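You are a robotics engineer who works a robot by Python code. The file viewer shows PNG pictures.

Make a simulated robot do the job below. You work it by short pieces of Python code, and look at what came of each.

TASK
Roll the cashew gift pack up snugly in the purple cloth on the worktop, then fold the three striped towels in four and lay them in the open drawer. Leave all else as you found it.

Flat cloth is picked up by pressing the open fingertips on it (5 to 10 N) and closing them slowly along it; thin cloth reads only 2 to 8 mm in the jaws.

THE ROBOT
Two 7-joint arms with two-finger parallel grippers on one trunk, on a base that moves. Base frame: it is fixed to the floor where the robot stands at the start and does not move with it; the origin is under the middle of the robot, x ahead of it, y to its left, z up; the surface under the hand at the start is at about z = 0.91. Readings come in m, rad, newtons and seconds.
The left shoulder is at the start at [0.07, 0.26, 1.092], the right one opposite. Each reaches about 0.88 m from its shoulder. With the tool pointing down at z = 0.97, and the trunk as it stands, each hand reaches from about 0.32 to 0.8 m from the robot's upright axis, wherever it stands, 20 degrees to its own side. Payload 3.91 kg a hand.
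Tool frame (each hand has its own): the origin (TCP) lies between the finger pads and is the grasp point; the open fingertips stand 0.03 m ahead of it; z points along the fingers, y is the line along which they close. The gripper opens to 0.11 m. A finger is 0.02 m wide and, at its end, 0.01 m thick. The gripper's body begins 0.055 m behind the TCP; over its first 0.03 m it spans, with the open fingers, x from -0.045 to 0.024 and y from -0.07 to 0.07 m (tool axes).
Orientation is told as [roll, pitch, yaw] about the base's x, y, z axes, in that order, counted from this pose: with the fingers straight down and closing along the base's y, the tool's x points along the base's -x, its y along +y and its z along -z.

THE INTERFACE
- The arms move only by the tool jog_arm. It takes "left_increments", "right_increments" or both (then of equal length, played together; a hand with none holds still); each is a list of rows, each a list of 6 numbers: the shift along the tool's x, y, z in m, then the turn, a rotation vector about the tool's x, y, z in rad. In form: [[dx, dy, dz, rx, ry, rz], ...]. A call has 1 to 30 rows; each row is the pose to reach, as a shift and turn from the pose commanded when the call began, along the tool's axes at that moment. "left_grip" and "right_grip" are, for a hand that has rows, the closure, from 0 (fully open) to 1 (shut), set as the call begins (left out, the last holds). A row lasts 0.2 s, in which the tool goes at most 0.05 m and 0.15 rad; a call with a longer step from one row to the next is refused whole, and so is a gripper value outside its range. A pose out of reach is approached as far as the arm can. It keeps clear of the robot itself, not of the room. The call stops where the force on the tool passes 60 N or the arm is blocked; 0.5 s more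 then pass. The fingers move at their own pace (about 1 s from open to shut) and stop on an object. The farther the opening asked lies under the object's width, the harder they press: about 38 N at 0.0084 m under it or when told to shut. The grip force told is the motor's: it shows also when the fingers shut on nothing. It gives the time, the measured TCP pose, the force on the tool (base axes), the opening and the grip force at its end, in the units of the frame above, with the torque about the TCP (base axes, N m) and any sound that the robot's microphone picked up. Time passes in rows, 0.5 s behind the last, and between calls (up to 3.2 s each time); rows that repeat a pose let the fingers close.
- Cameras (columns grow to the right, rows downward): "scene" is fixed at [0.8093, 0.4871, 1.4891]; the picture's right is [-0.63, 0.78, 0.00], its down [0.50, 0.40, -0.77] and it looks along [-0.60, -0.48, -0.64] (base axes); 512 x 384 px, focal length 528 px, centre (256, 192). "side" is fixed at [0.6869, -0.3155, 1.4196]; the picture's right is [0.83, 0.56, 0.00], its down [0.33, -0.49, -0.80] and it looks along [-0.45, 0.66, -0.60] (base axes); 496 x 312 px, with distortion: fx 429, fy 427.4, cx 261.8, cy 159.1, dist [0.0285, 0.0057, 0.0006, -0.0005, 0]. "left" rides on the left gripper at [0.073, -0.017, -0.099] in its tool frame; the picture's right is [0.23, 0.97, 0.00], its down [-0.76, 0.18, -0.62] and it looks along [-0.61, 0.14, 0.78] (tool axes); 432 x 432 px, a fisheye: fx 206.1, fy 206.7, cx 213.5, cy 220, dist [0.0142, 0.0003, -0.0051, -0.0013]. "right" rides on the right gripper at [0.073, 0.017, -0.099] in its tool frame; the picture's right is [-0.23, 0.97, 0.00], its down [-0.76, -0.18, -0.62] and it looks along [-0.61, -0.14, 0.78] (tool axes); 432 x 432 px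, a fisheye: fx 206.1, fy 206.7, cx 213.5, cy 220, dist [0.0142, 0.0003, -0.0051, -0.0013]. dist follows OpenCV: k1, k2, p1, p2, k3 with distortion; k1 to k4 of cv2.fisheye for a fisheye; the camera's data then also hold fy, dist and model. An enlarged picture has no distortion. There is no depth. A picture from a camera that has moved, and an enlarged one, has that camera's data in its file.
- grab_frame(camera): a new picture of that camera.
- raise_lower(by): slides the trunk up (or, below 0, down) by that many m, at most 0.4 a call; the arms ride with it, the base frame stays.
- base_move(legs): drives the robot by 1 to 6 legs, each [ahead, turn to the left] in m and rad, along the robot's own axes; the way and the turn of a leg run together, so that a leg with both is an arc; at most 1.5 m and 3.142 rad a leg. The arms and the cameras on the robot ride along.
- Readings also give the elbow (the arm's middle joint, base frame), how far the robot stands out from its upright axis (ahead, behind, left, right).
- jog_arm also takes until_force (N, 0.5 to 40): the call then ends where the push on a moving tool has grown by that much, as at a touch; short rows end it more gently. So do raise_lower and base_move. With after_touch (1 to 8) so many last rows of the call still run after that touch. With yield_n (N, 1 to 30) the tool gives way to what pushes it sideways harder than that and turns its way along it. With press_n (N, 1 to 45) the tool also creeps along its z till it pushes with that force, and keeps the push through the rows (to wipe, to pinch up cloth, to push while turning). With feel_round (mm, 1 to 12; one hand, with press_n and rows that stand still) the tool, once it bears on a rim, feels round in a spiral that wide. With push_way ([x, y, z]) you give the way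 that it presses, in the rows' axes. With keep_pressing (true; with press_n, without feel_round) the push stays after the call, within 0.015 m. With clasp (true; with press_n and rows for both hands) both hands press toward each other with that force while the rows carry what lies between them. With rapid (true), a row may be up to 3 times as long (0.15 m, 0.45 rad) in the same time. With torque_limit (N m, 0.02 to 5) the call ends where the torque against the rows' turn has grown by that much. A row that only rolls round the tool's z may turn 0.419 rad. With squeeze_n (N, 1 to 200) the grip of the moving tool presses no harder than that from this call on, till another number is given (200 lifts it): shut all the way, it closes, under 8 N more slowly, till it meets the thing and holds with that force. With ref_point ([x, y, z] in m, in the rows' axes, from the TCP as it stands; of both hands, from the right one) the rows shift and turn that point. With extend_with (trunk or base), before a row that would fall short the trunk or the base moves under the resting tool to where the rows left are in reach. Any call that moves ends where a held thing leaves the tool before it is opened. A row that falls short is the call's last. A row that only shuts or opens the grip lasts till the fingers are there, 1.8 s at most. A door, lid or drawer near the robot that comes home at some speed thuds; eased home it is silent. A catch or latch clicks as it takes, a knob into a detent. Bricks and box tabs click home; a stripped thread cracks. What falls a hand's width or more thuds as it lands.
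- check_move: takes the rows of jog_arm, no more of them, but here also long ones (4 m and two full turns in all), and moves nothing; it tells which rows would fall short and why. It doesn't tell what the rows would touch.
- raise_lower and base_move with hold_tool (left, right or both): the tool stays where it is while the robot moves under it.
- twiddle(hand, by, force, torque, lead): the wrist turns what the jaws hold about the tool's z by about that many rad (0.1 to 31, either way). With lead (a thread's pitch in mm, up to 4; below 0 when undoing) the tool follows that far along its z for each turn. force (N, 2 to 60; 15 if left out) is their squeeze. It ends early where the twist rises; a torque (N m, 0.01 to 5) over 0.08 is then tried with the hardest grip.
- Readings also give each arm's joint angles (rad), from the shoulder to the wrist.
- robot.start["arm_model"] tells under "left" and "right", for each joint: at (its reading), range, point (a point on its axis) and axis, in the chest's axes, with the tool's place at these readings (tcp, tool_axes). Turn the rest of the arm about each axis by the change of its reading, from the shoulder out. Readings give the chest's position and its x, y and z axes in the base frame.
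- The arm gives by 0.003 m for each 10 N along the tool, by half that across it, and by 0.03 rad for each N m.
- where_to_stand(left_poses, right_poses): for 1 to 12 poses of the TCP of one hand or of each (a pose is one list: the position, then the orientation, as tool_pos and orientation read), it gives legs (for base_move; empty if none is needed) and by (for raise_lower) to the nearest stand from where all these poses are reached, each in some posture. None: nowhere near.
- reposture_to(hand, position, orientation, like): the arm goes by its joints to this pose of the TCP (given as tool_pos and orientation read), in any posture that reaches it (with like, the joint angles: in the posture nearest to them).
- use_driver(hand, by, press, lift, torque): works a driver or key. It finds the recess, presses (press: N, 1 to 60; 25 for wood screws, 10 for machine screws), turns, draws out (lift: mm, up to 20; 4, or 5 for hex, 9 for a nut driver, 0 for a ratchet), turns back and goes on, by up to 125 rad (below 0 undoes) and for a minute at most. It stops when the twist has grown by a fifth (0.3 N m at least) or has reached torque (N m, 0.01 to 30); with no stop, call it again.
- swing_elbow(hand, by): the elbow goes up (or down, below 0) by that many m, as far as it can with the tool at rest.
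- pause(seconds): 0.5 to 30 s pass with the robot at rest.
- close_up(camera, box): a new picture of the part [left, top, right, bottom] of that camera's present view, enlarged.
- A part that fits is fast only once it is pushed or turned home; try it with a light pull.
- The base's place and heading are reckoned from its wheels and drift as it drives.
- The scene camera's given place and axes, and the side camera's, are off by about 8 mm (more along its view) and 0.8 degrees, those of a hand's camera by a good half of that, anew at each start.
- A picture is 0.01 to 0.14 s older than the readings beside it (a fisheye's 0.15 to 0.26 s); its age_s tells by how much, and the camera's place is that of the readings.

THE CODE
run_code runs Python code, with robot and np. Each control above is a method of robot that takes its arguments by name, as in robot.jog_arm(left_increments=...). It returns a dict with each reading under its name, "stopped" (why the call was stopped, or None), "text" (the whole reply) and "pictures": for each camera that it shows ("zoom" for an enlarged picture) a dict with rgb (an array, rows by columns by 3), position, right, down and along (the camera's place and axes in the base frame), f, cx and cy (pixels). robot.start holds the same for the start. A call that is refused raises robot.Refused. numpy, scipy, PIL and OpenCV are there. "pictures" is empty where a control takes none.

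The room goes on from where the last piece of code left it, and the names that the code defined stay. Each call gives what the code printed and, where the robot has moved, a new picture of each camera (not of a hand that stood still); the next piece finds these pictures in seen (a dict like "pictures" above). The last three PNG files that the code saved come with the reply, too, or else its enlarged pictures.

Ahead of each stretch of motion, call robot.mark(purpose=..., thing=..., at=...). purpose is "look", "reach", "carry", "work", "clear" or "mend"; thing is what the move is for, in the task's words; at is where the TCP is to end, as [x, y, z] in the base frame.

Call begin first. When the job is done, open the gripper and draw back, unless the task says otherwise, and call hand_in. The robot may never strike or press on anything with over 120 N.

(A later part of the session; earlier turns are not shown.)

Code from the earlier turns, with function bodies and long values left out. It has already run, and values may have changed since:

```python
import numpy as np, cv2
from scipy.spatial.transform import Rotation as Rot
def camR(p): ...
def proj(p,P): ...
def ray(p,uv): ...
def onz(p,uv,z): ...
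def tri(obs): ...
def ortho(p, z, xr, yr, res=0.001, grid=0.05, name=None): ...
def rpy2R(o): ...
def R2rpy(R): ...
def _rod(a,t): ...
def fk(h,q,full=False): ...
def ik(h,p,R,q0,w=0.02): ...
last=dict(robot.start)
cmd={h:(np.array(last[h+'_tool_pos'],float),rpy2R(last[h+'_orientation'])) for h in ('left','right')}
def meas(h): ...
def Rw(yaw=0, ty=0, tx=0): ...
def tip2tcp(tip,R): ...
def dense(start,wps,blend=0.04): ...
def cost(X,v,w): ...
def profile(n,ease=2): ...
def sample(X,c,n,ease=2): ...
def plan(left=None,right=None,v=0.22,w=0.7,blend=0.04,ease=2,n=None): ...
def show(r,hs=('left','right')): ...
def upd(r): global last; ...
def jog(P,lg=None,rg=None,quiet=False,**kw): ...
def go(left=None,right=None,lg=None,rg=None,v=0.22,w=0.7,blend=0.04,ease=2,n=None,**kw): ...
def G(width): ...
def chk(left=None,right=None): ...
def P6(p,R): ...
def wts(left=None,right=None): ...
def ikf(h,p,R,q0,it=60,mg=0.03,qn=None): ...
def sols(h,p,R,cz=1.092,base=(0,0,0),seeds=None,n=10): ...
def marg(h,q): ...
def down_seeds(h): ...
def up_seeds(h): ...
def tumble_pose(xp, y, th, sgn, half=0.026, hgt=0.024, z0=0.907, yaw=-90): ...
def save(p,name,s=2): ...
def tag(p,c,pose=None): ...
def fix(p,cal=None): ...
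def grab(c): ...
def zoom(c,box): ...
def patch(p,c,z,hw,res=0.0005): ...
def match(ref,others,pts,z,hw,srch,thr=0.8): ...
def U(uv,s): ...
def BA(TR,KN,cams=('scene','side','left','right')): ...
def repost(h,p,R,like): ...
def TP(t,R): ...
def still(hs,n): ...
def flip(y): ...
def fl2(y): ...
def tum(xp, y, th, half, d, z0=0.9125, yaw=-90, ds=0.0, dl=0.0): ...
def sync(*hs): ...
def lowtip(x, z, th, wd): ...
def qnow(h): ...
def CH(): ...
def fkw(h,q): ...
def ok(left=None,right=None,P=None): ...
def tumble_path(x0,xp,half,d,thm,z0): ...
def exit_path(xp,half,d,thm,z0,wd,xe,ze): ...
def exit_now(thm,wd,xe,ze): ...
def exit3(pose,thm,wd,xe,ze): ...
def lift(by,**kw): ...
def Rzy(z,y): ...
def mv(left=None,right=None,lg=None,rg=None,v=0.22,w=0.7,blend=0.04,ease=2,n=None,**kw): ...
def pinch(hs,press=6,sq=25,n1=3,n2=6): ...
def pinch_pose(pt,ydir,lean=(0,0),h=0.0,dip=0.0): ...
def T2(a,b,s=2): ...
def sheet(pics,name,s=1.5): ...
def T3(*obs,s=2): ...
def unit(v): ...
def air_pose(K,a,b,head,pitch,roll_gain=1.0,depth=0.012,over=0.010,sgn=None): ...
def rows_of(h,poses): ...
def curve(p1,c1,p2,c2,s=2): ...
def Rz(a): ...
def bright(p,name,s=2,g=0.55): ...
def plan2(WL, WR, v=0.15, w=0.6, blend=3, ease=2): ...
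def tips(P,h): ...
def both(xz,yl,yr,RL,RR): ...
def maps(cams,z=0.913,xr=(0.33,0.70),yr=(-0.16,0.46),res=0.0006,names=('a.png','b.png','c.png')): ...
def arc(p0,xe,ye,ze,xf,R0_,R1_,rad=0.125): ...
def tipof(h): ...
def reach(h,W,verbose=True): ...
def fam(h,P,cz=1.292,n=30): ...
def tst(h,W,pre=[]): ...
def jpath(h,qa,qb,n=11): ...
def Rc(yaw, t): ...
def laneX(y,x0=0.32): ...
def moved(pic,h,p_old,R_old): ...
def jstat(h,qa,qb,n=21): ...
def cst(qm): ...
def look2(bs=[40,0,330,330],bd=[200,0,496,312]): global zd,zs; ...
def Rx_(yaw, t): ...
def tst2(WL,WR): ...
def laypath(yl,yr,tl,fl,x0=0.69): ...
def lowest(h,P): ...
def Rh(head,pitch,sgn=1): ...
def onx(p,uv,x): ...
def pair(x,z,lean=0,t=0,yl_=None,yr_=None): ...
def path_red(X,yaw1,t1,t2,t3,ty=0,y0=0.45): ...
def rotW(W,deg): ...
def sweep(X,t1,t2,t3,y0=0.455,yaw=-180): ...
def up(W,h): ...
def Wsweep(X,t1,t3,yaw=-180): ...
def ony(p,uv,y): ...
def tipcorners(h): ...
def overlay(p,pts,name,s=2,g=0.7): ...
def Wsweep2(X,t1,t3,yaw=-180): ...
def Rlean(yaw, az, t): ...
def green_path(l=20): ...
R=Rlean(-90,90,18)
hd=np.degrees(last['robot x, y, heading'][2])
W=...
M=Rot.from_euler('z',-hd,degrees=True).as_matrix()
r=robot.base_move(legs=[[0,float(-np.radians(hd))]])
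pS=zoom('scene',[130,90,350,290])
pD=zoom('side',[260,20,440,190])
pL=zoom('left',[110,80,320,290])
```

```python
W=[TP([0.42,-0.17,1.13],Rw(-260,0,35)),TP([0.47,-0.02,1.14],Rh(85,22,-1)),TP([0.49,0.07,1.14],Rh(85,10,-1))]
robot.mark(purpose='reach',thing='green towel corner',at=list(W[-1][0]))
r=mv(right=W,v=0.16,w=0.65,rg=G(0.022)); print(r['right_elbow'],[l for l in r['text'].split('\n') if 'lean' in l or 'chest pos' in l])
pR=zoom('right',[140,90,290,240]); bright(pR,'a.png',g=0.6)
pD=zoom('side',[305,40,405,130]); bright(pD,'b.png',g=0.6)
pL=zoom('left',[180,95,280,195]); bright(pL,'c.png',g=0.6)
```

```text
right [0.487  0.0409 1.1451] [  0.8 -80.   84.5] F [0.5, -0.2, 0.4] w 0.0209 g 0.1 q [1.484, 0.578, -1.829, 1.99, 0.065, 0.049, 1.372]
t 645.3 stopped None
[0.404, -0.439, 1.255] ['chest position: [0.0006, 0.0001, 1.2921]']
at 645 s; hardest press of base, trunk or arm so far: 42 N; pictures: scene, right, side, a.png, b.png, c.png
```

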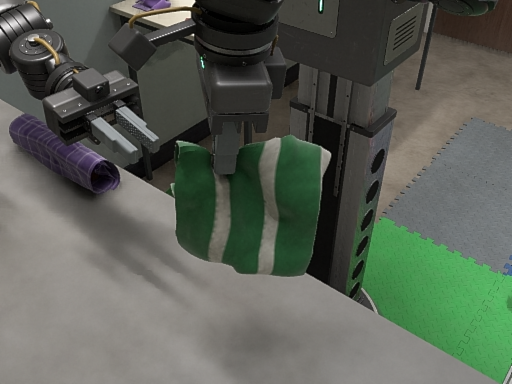

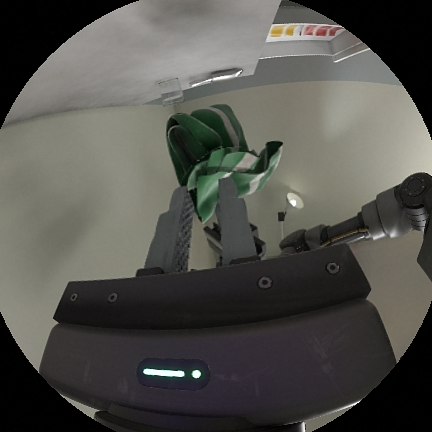

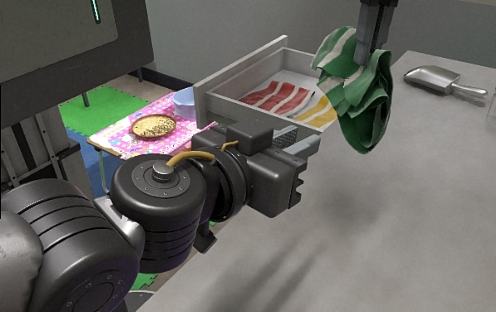

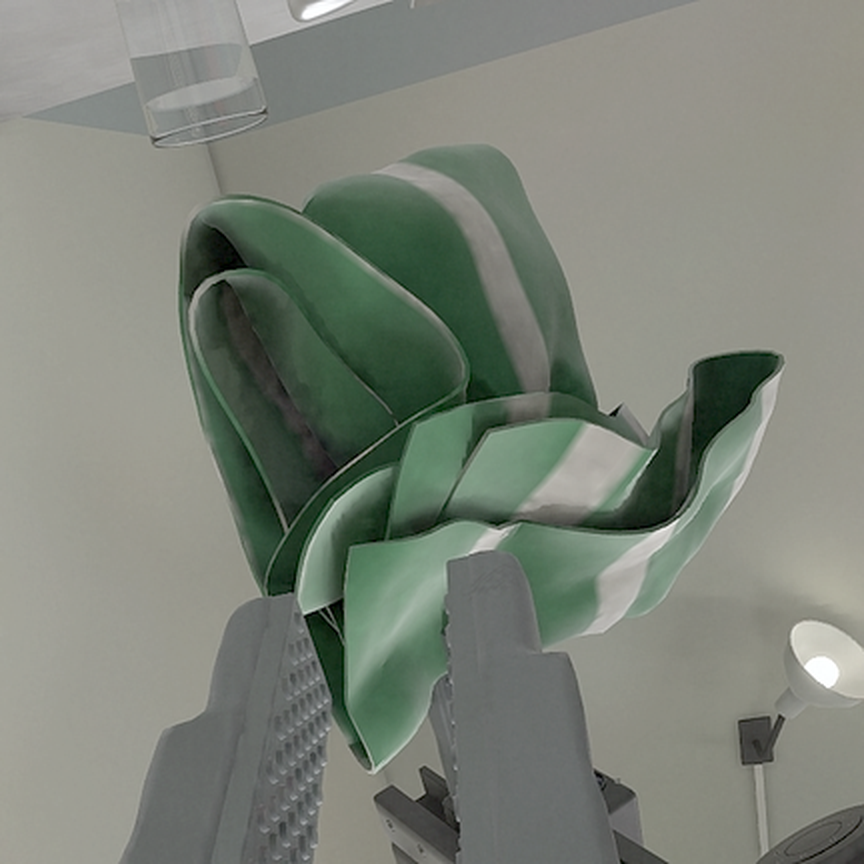

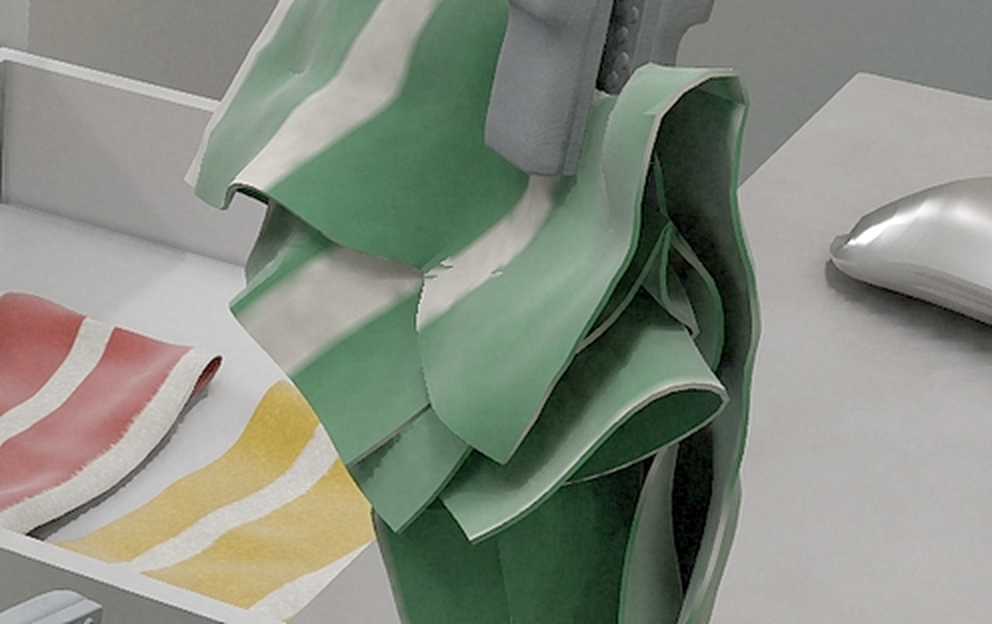

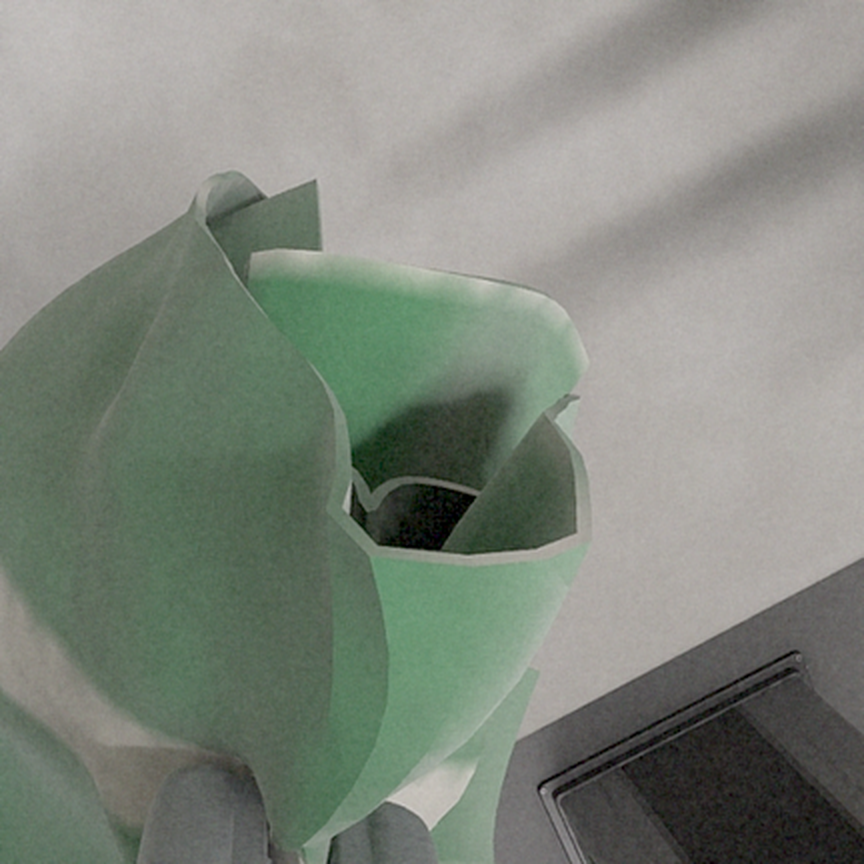

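```python
def bestmatch(p1,uv,p2,cands):
    out=[(tri([(p1,U(uv,2)),(p2,U(c,2))]),c) for c in cands]; (X,e),c=min(out,key=lambda o:o[0][1][0]); print(uv,c,X,e.round(4),[round(float(o[0][1][0]),4) for o in out]); return X
cands=[(349,547),(303,613),(414,425),(488,432),(372,772),(657,447)]
Cs=[bestmatch(pD,uv,pR,cands) for uv in [(505,463),(475,541),(397,531),(346,464),(230,307),(660,110)]]
print(tipof('left'))
for X in Cs: print(proj(pL,X)*2)
```

```text
(505, 463) (349, 547) [0.5131 0.1571 1.1493] [0.0001 0.0001] [0.0001, 0.0021, 0.0018, 0.0109, 0.0111, 0.0319]
(475, 541) (303, 613) [0.5199 0.1261 1.1518] [0.0017 0.0017] [0.0037, 0.0017, 0.0057, 0.0142, 0.0138, 0.0334]
(397, 531) (414, 425) [0.4924 0.1607 1.1262] [0.0001 0.0001] [0.0014, 0.0031, 0.0001, 0.0081, 0.0086, 0.0265]
(346, 464) (488, 432) [0.4772 0.1679 1.1325] [0. 0.] [0.009, 0.0105, 0.008, 0.0, 0.0017, 0.0188]
(230, 307) (657, 447) [0.4396 0.1868 1.1479] [0.0002 0.0002] [0.0265, 0.0274, 0.0267, 0.0189, 0.0143, 0.0002]
(660, 110) (372, 772) [0.5266 0.1693 1.2164] [0.0007 0.0007] [0.0172, 0.019, 0.0164, 0.0041, 0.0007, 0.0257]
[0.4997 0.2025 1.1879]
[556.6794 419.4171]
[815.0174 208.2651]
[538.8997 537.4744]
[543.3104 677.254 ]
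[546.6357 997.6109]
[595.3368 557.918 ]
at 645 s; hardest press of base, trunk or arm so far: 42 N; pictures: none, as the robot has not moved
```

```python
print('L4 corner',T3((pD,(475,541)),(pL,(587,362))),'loop',T3((pD,(725,395)),(pL,(250,255)),(pR,(303,613))))
print('L1 long'); A1=curve(pD,[(505,463),(540,405),(575,350),(610,295),(635,250),(641,190)],pR,[(349,547),(345,590),(343,640),(345,690),(350,720),(372,772)])
print('L1 short'); B1=curve(pD,[(470,445),(432,405),(418,335),(423,275)],pR,[(349,547),(390,540),(430,528),(460,520),(500,527),(520,521),(600,527)])
print('inner'); I1=curve(pD,[(585,345),(615,312),(642,282),(668,222)],pL,[(540,520),(480,492),(450,483),(410,480),(385,490),(372,505)])
print('L3 long'); curve(pD,[(397,531),(435,495),(470,450)],pR,[(414,425),(400,470),(388,535)])
print('L4 long'); curve(pD,[(475,541),(540,500),(600,445),(660,395),(700,385)],pL,[(587,362),(570,320),(530,290),(440,270),(350,255),(250,255)])
```

```text
[0.5127 0.1494 1.1363] [0.0001 0.0001]
[0.5424 0.1796 1.1669] [0.0038 0.0041 0.0071]
L4 corner [0.5127 0.1494 1.1363] loop [0.5424 0.1796 1.1669]
L1 long
(505, 463) [349. 549.] [0.5132 0.1567 1.1496] 0.0
(540, 405) [344. 607.] [0.5181 0.1565 1.1632] 0.0
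(575, 350) [343. 647.] [0.5219 0.159  1.1743] 0.0
(610, 295) [345. 678.] [0.5252 0.1631 1.1843] 0.0
(635, 250) [347. 703.] [0.5273 0.1657 1.1925] 0.0
(641, 190) [359. 742.] [0.5268 0.1648 1.2039] 0.0001
L1 short
(470, 445) [383. 541.] [0.5053 0.1586 1.1499] 0.0
(432, 405) [437. 526.] [0.4935 0.1668 1.1511] 0.0001
(418, 335) [487. 525.] [0.4832 0.1806 1.1569] 0.0001
(423, 275) [519. 521.] [0.4765 0.1955 1.1618] 0.0001
inner
(585, 345) [457. 485.] [0.5193 0.1716 1.1692] 0.0
(615, 312) [436. 482.] [0.523  0.1739 1.176 ] 0.0
(642, 282) [414. 480.] [0.5262 0.176  1.182 ] 0.0
(668, 222) [442. 482.] [0.5292 0.175  1.1948] 0.0
L3 long
(397, 531) [414. 425.] [0.4924 0.1607 1.1262] 0.0001
(435, 495) [408. 445.] [0.496  0.1685 1.1316] 0.0
(470, 450) [393. 508.] [0.5026 0.1662 1.1446] 0.0
L4 long
(475, 541) [587. 362.] [0.5127 0.1494 1.1363] 0.0001
(540, 500) [560. 313.] [0.5224 0.1524 1.1469] 0.0001
(600, 445) [517. 287.] [0.5299 0.1576 1.1583] 0.0
(660, 395) [446. 271.] [0.5368 0.1647 1.1674] 0.0
(700, 385) [364. 257.] [0.5416 0.171  1.1682] 0.0
at 645 s; hardest press of base, trunk or arm so far: 42 N; pictures: none, as the robot has not moved
```

```python
pR=zoom('right',[235,120,305,190]); bright(pR,'a.png',g=0.6)
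pD=zoom('side',[295,25,365,95]); bright(pD,'b.png',g=0.6)
pS=zoom('scene',[270,120,350,200]); bright(pS,'c.png',g=0.6)
```

```text
at 645 s; hardest press of base, trunk or arm so far: 42 N; pictures: a.png, b.png, c.png
```

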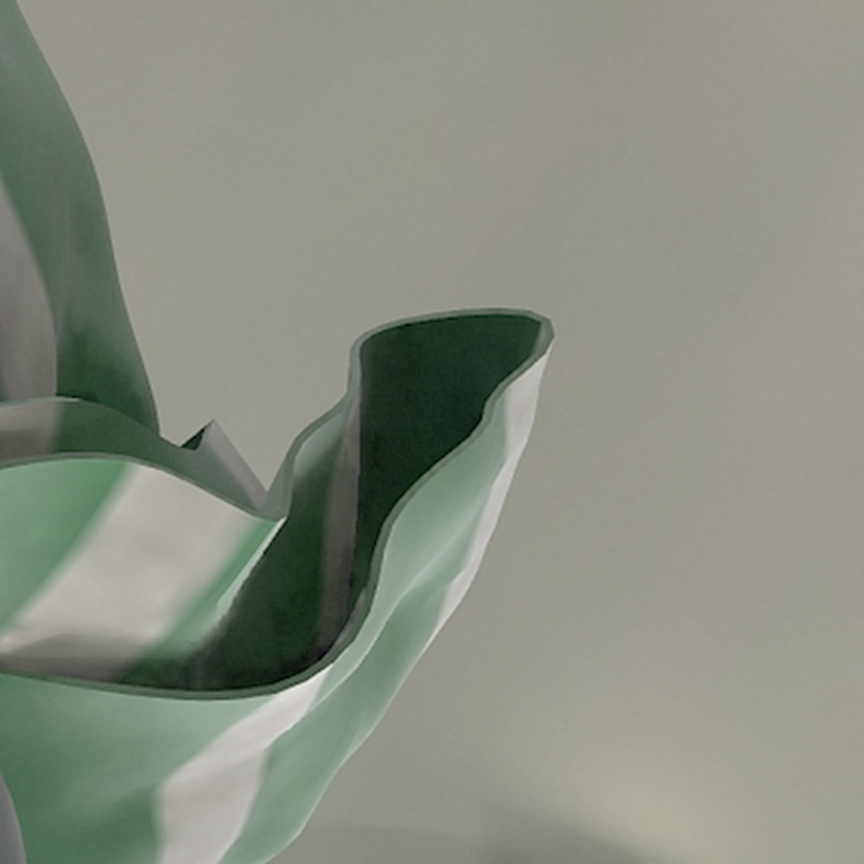

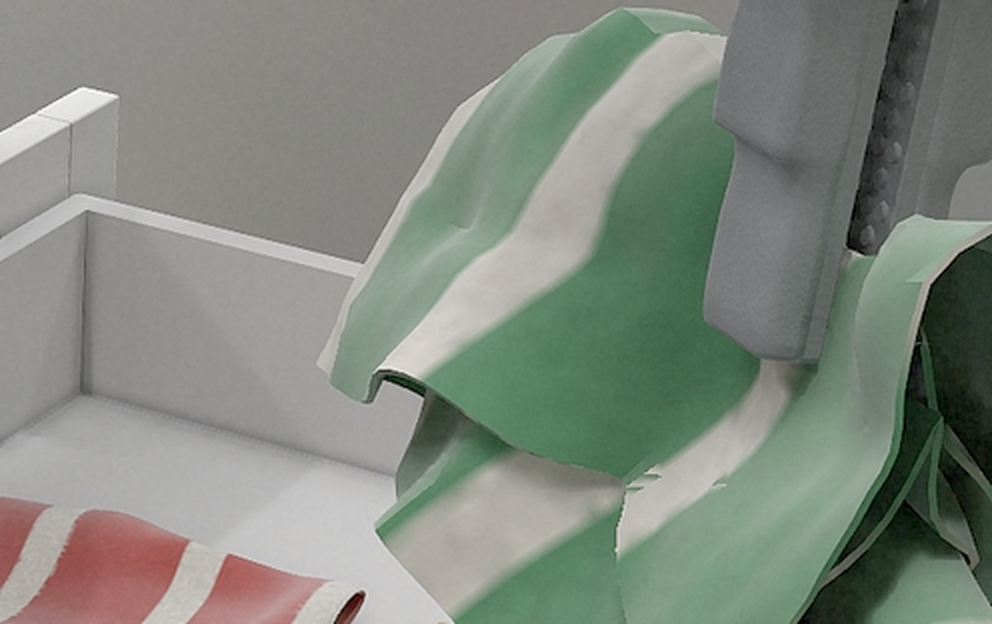

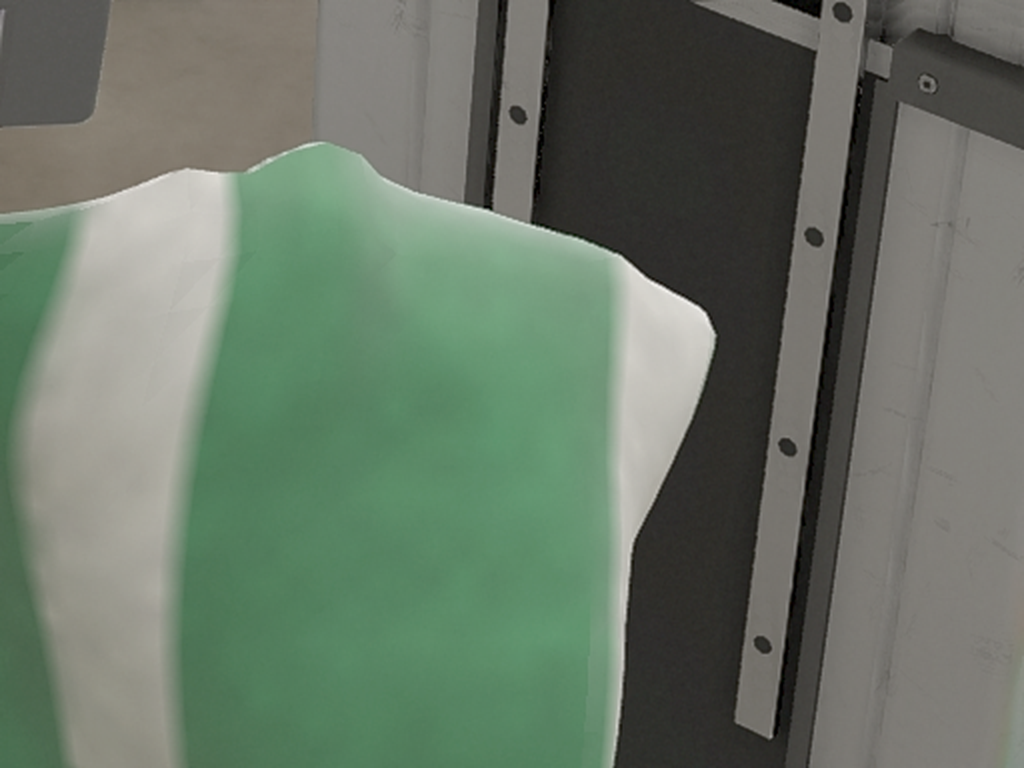

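```python
f1=T3((pR,(550,335)),(pD,(318,365)))
print('L1 hem'); H1=curve(pD,[(332,385),(367,402),(380,372),(420,380),(470,425),(530,452)],pR,[(550,335),(520,370),(490,400),(480,430),(430,475),(390,520),(372,590),(340,650),(290,690),(200,697),(100,688)])
print('L2 hem'); H2=curve(pD,[(375,527),(397,495),(398,465),(420,420),(425,395)],pR,[(280,517),(290,480),(295,450),(345,400),(355,350),(400,322),(480,312)])
print('fold line'); curve(pD,[(335,320),(360,270),(410,180),(460,105)],pR,[(550,335),(540,390),(520,450),(490,530),(460,600),(420,660),(360,750),(300,830)])
print(cmd['left'][1][:,0],cmd['left'][1][:,1])
```

```text
[0.3991 0.2417 1.1448] [0. 0.]
L1 hem
(332, 385) [480. 429.] [0.4116 0.2233 1.1511] 0.0
(367, 402) [388. 526.] [0.4256 0.2085 1.1573] 0.0
(380, 372) [372. 589.] [0.4285 0.2062 1.1641] 0.0
(420, 380) [283. 691.] [0.4417 0.1935 1.1708] 0.0001
(470, 425) [186. 696.] [0.4531 0.1891 1.1679] 0.0001
(530, 452) [105. 688.] [0.4627 0.1907 1.1655] 0.0
L2 hem
(375, 527) [282. 509.] [0.4395 0.1873 1.1477] 0.0
(397, 495) [316. 429.] [0.4332 0.2071 1.1436] 0.0
(398, 465) [376. 337.] [0.4228 0.2279 1.138 ] 0.0
(420, 420) [392. 327.] [0.4189 0.2427 1.1396] 0.0
(425, 395) [410. 321.] [0.4157 0.2503 1.1405] 0.0001
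fold line
(335, 320) [537. 400.] [0.401 0.243 1.153] 0.0
(360, 270) [491. 528.] [0.4094 0.2344 1.1669] 0.0001
(410, 180) [491. 528.] [0.4052 0.2591 1.1734] 0.0005
(460, 105) [491. 528.] [0.402  0.2819 1.1791] 0.0002
[ 0.7657 -0.6379  0.0819] [-0.6431 -0.7575  0.1124]
at 645 s; hardest press of base, trunk or arm so far: 42 N; pictures: none, as the robot has not moved
```

```python
def Rside(head,pitch):
    h=np.radians(head); t=np.radians(pitch); z=np.array([np.cos(h)*np.cos(t),np.sin(h)*np.cos(t),-np.sin(t)]); x=unit(np.cross(z,[0,0,1.]))
    return Rzy(z,np.cross(z,x))
tip=np.array([0.427,0.251,1.156])
for head in (48,55,62):
    R=Rside(head,0)
    W=[TP([0.42,0.12,1.15],Rot.from_rotvec(0.5*Rot.from_matrix(R@cmd['right'][1].T).as_rotvec()).as_matrix()@cmd['right'][1]),TP(tip-0.085*R[:,2],R),TP(tip-0.055*R[:,2],R)]
    if ok(right=W+[TP(tip,R)]): break
else: raise RuntimeError
print(head,R.round(2)); print([(R.T@(x-tip)).round(3) for x in (f1,H1[0],H1[1],H2[2],H2[4])])
robot.mark(purpose='reach',thing='green towel, fold of its short edge',at=list(TP(tip,R)[0]))
r=mv(right=W,v=0.13,w=0.65,blend=0.025,rg=G(0.058)); print([l for l in r['text'].split('\n') if 'lean' in l or 'chest pos' in l])
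pR=zoom('right',[110,90,310,290]); bright(pR,'a.png',g=0.6)
pD=zoom('side',[250,20,400,150]); bright(pD,'b.png',g=0.6)
```

```text
right hand would fall short: row 2, 3 (row 2: the arm would meet the robot's body; short by 0.023 m and 0.209 rad; the last pose is in reach with the trunk moved by -0.05 m; with extend_with the robot looks for a place from which the rows are in reach)
55 [[ 0.82  0.    0.57]
 [-0.57 -0.    0.82]
 [ 0.   -1.   -0.  ]]
[array([-0.018,  0.011, -0.024]), array([ 0.003,  0.005, -0.032]), array([ 0.023, -0.001, -0.036]), array([ 0.01 ,  0.018, -0.021]), array([-0.009,  0.016, -0.007])]
right [0.3775 0.1816 1.1558] [-90.   0. 145.] F [0.5, -0.3, 0.5] w 0.058 g 0.1 q [0.712, -0.009, -1.538, 2.194, 0.744, -0.918, -1.403]
t 649.0 stopped None
['chest position: [0.0002, 0.0002, 1.2914]']
at 649 s; hardest press of base, trunk or arm so far: 42 N; pictures: scene, right, side, a.png, b.png
```

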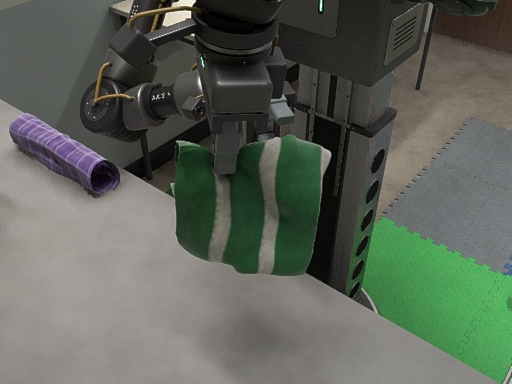

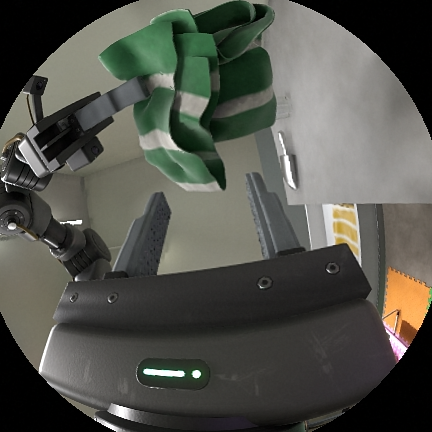

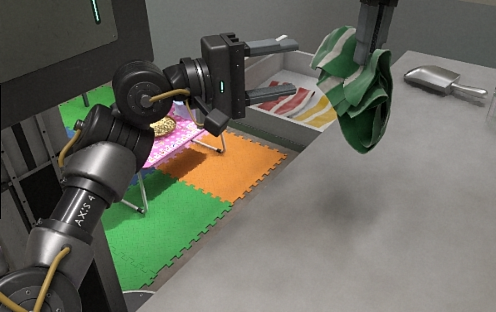

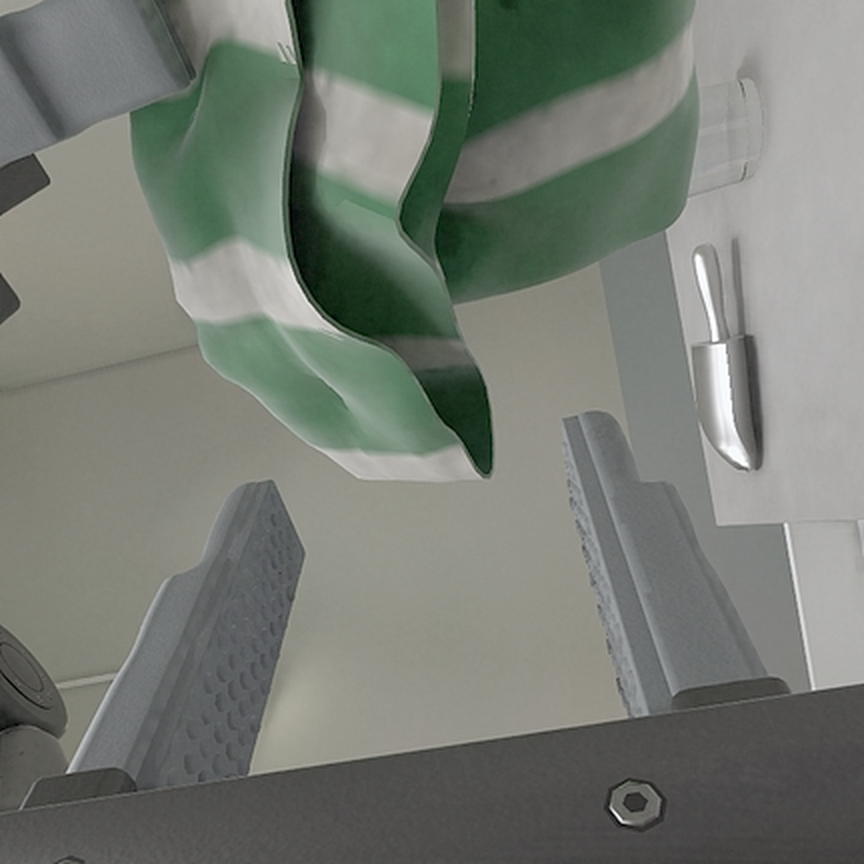

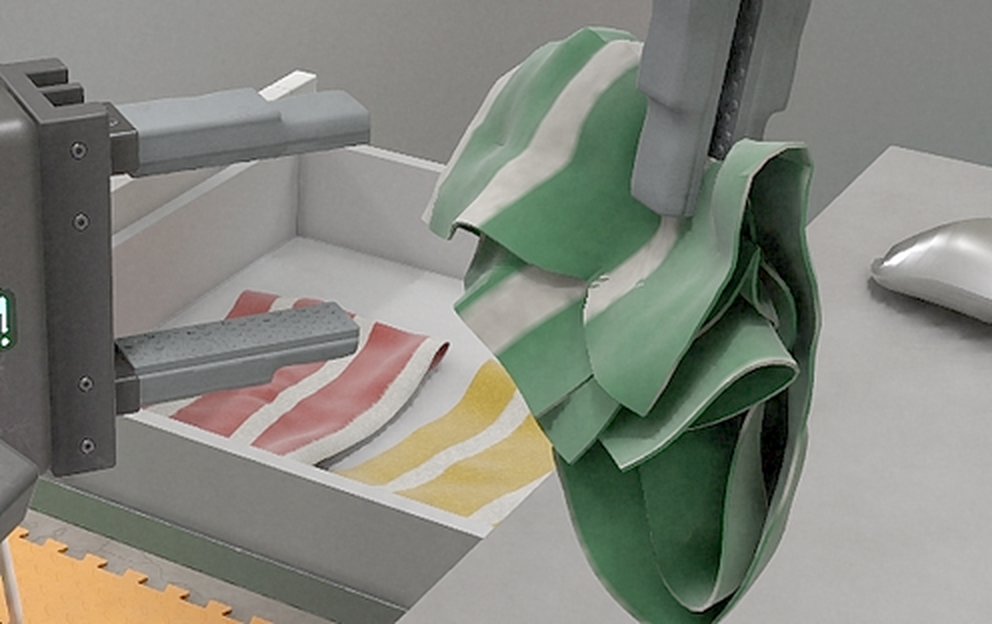

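```python
tip2=tip+R@np.array([-0.006,0,-0.002])
r=mv(right=[TP(tip2,R)],v=0.08,quiet=True)
r=jog(still(['right'],5),rg=1.0,squeeze_n=30)
pR=zoom('right',[110,90,310,290]); bright(pR,'a.png',g=0.6)
pD=zoom('side',[250,20,400,150]); bright(pD,'b.png',g=0.6)
```

```text
right [0.4031 0.2287 1.1554] [-89.9   0.  145. ] F [0.8, 0.0, 1.3] w 0.002 g 38.2 q [0.794, -0.082, -1.52, 2.009, 0.609, -0.881, -1.197]
t 653.4 stopped None
at 653 s; hardest press of base, trunk or arm so far: 42 N; pictures: scene, right, side, a.png, b.png
```

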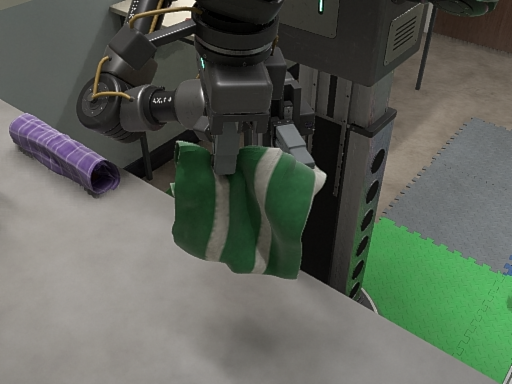

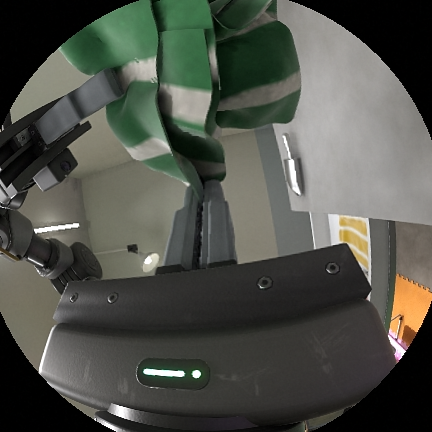

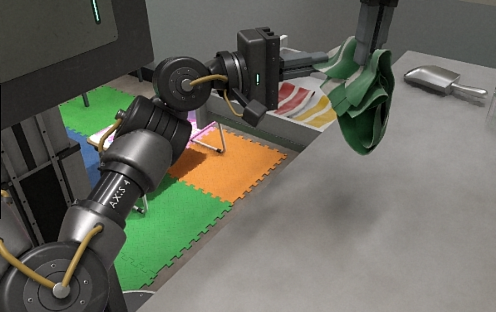

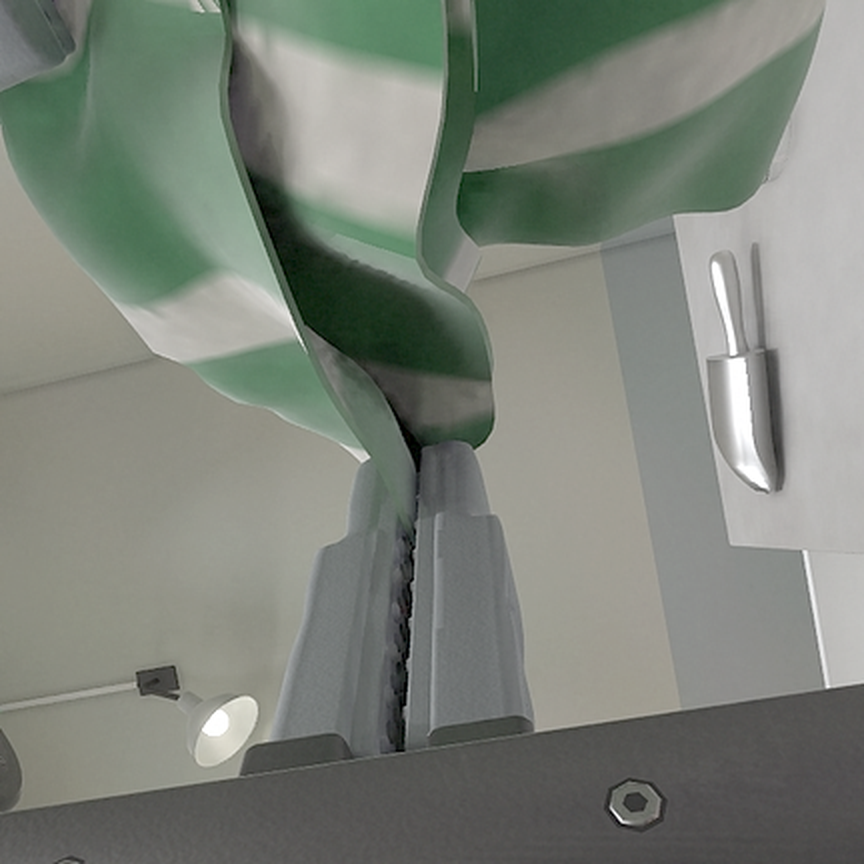

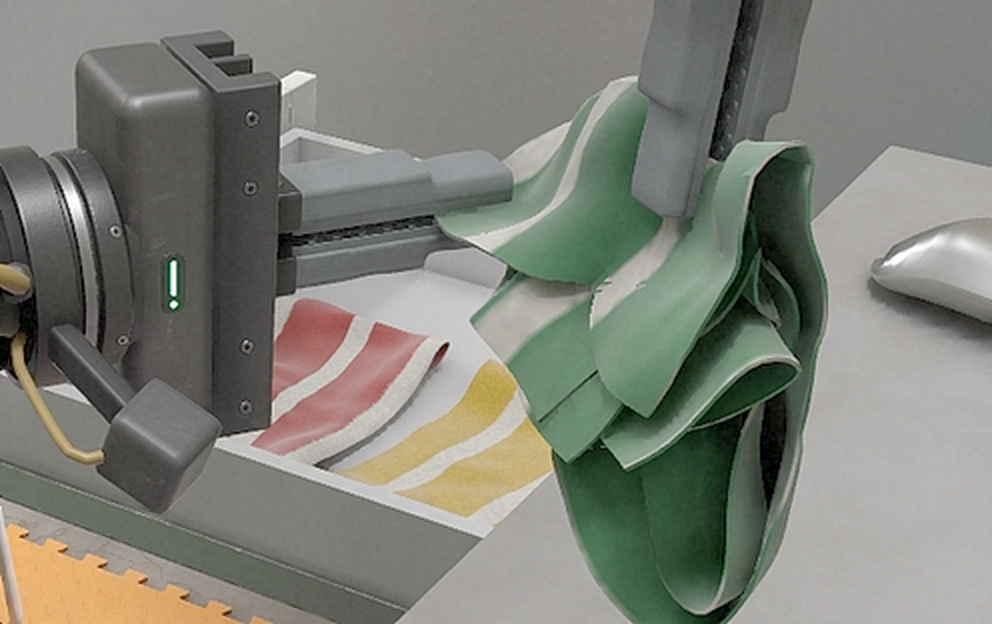

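```python
Rr=cmd['right'][1]; tr=tipof('right')
WL=[TP([0.505,0.205,1.235],cmd['left'][1]),TP([0.53,0.29,1.26],Rw(-195,0,-20)),TP([0.52,0.37,1.22],Rw(-150,0,-40)),TP([0.50,0.36,1.16],Rw(-110,0,-58)),TP([0.49,0.27,1.09],Rh(-80,16,-1))]
WR=[TP(tr+[-0.005,-0.012,0.003],Rr),TP([0.43,0.18,1.19],Rside(62,12)),TP([0.46,0.10,1.27],Rside(75,30)),TP([0.485,0.05,1.37],Rside(85,50)),TP([0.50,0.03,1.445],Rw(-180,0,25))]
P=plan2(WL,WR,v=0.16,w=0.62,ease=3); P={h:[cmd[h]]*2+P[h] for h in P}; assert ok(P=P); print(len(P['left']))
robot.mark(purpose='work',thing='green towel, hang it open',at=list(WR[-1][0]))
r=jog(P,lg=G(0.036)); print([l for l in r['text'].split('\n') if 'lean' in l or 'chest pos' in l])
```

```text
28
left [0.4844 0.2994 1.098 ] [ -0.4 -74.3 -79.6] F [1.9, -0.3, 2.3] w 0.036 g 0.1 q [1.25, 1.29, -1.539, 1.855, -0.304, 0.74, 1.068]
right [0.4991 0.0178 1.4721] [-25.2   0.  179.8] F [-0.1, -0.1, -0.3] w 0.002 g 37.8 q [2.534, 0.021, -1.913, 1.072, -1.208, 1.185, -0.213]
t 660.0 stopped None
['chest position: [0.0002, 0.0001, 1.2914]']
at 660 s; hardest press of base, trunk or arm so far: 42 N; pictures: scene, right, left, side
```

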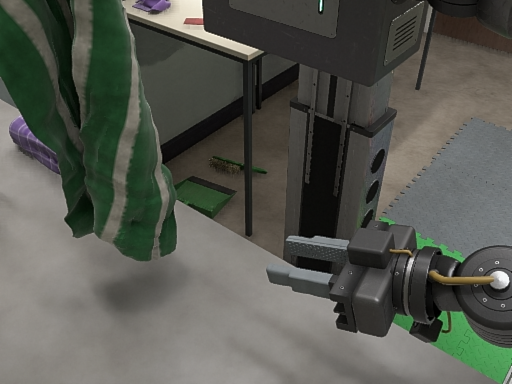

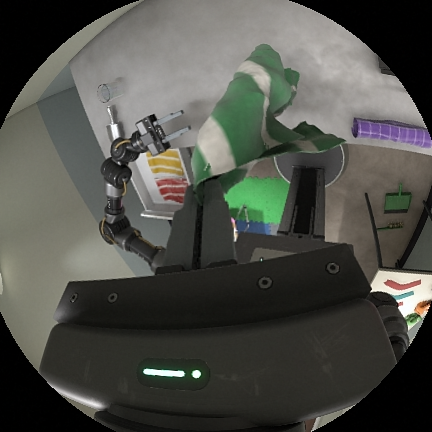

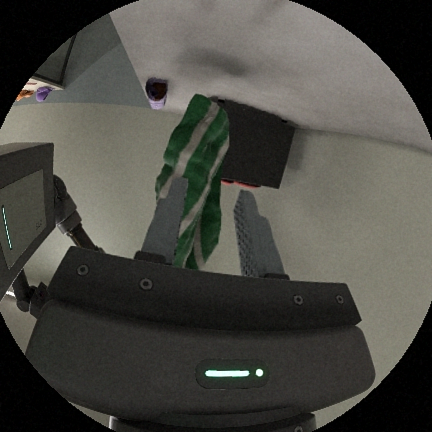

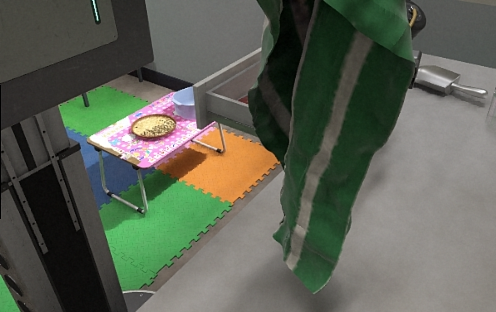

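```python
pL=zoom('left',[120,50,330,260]); bright(pL,'a.png',g=0.6)
pS=zoom('scene',[0,0,300,300]); bright(pS,'b.png',g=0.6)
pD=zoom('side',[190,40,450,312]); bright(pD,'c.png',g=0.6)
```

```text
at 662 s; hardest press of base, trunk or arm so far: 42 N; pictures: a.png, b.png, c.png
```

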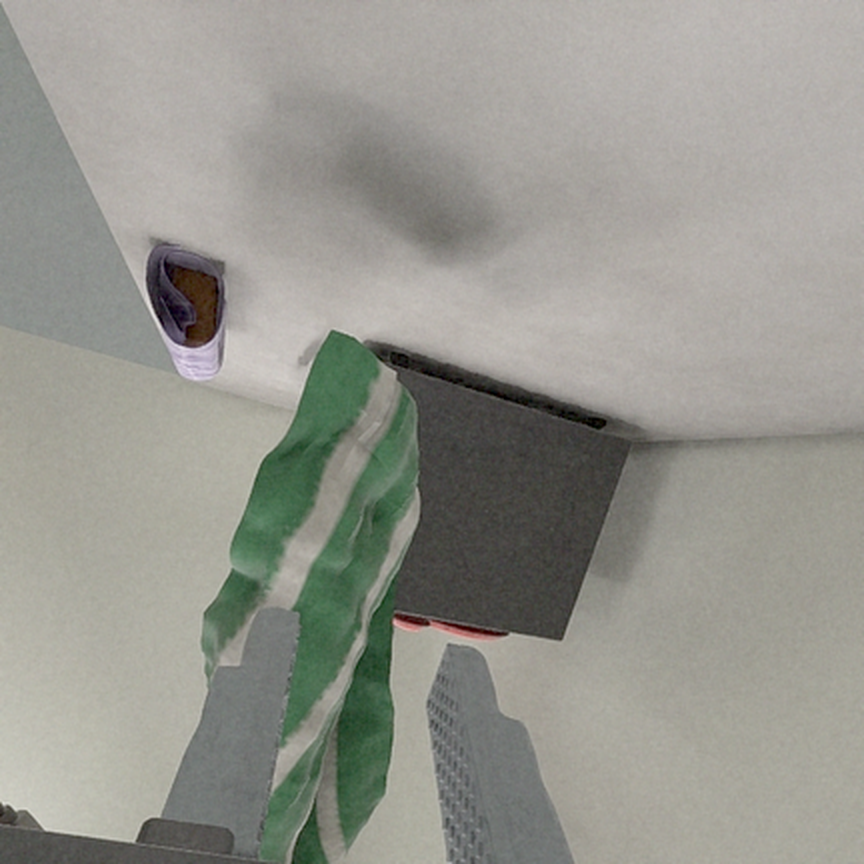

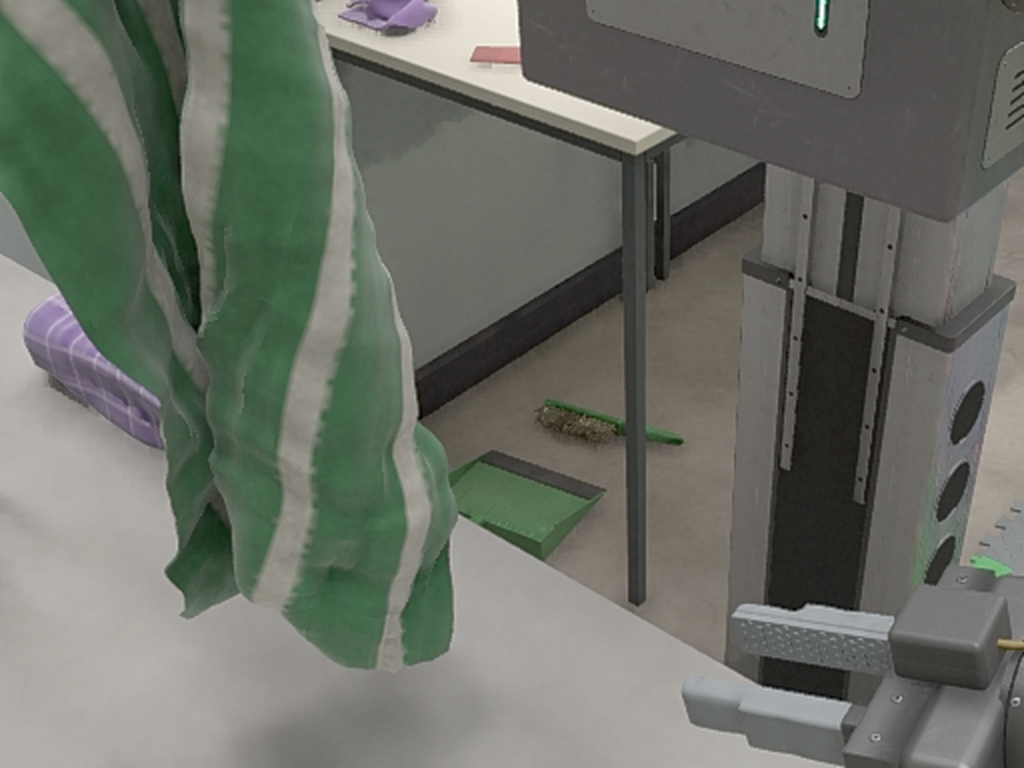

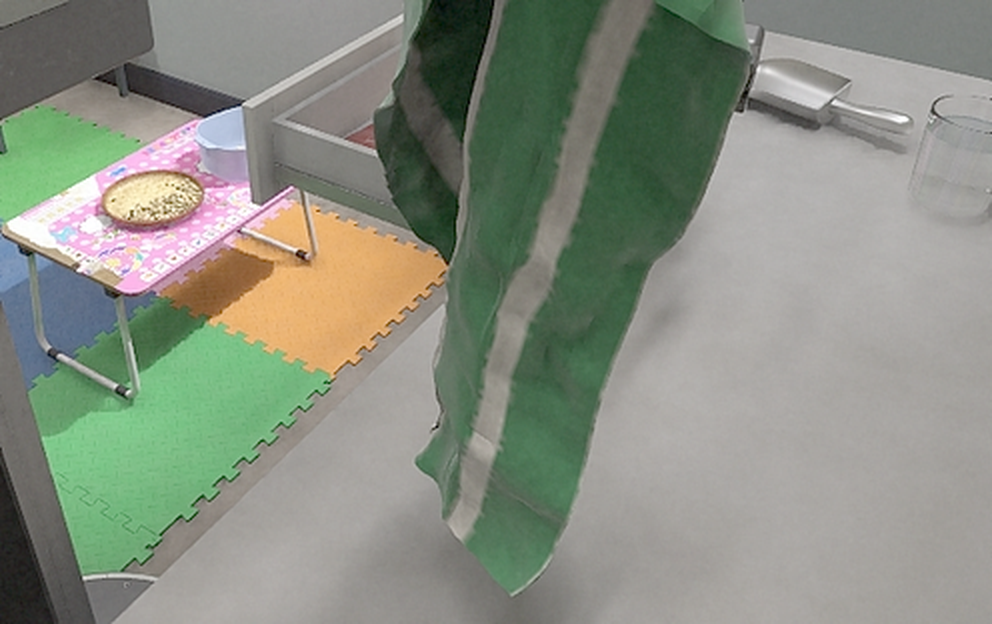

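```python
pL=zoom('left',[165,80,245,160]); bright(pL,'a.png',g=0.55)
pS=zoom('scene',[110,190,200,275]); bright(pS,'b.png',g=0.55)
```

```text
at 663 s; hardest press of base, trunk or arm so far: 42 N; pictures: a.png, b.png
```

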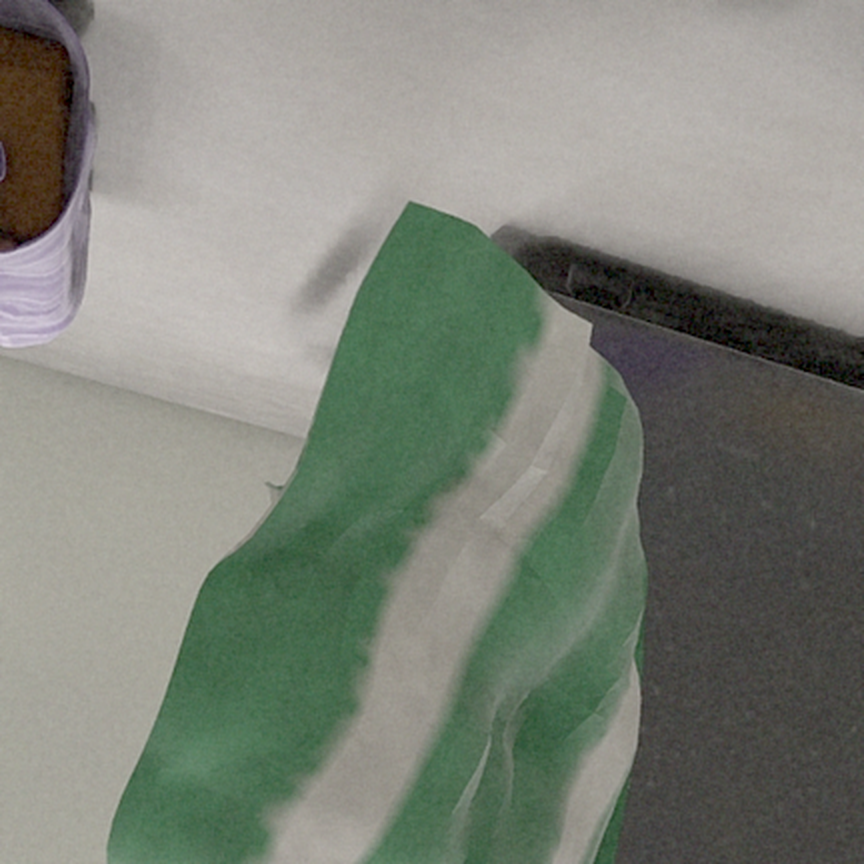

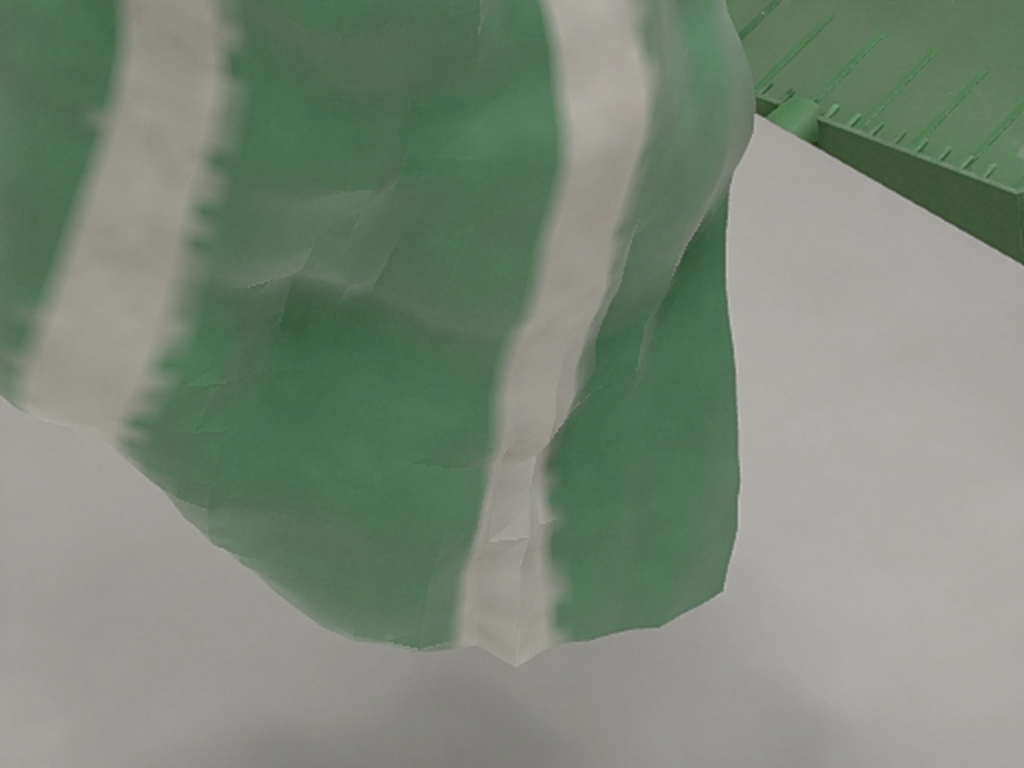

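```python
C=T3((pL,(410,201)),(pS,(723,591)))
b1=T3((pL,(476,226)),(pS,(661,627)))
b2=T3((pL,(545,290)),(pS,(558,642)))
E1=curve(pL,[(385,245),(355,295),(325,380),(300,455)],pS,[(723,591),(737,520),(738,450),(733,350),(727,280),(730,190)])
print(np.degrees(np.arctan2(*(b1-C)[1::-1])),np.degrees(np.arctan2(*(b2-C)[1::-1])))
```

```text
[0.492  0.1088 0.9902] [0.0011 0.0011]
[0.5028 0.1069 0.9904] [0.0011 0.0011]
[0.5167 0.1006 0.9947] [0.0011 0.0011]
(385, 245) [734. 535.] [0.4886 0.1081 0.9973] 0.0001
(355, 295) [738. 484.] [0.4855 0.1067 1.0045] 0.0
(325, 380) [736. 413.] [0.4831 0.1055 1.0166] 0.0001
(300, 455) [733. 345.] [0.481  0.1041 1.0276] 0.0
-9.941218866501533 -18.447926597166084
at 663 s; hardest press of base, trunk or arm so far: 42 N; pictures: none, as the robot has not moved
```

```python
for z,t in ((1.475,30),(1.465,28),(1.45,25)):
    W=[TP([0.475,0.01,z],Rw(-230,0,t))]
    if ok(right=W): break
robot.mark(purpose='work',thing='green towel',at=list(W[-1][0]))
r=mv(right=W,w=0.45,v=0.08,ease=3)
```

```text
right [ 0.475  -0.0048  1.501 ] [-20.1 -22.7 133.9] F [0.1, 0.1, -0.3] w 0.002 g 37.9 q [2.545, 0.15, -1.778, 1.171, -1.236, 1.14, 0.717]
t 666.2 stopped None
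at 666 s; hardest press of base, trunk or arm so far: 42 N; pictures: scene, right, side
```

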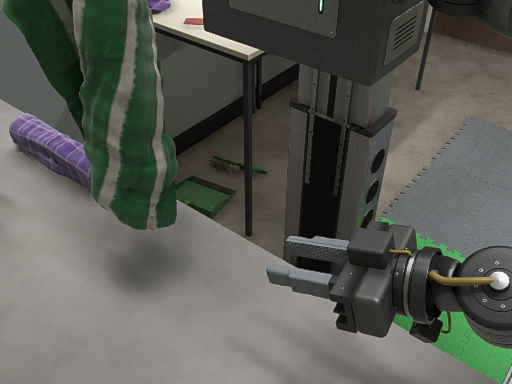

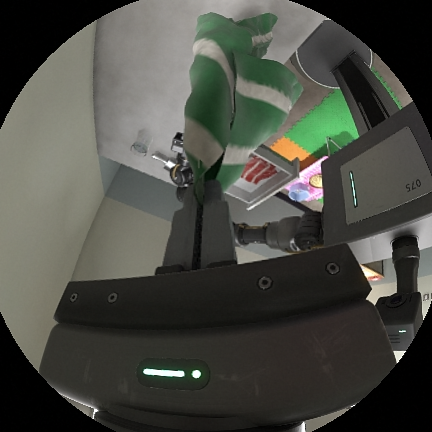

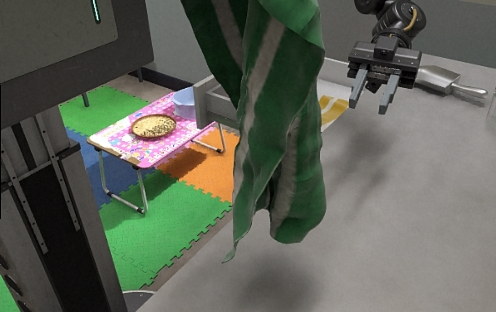

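```python
pL=zoom('left',[165,80,275,190]); bright(pL,'a.png',g=0.55)
pS=zoom('scene',[40,160,200,290]); bright(pS,'b.png',g=0.55)
pD=zoom('side',[250,150,410,290]); bright(pD,'c.png',g=0.55)
```

```text
at 668 s; hardest press of base, trunk or arm so far: 42 N; pictures: a.png, b.png, c.png
```

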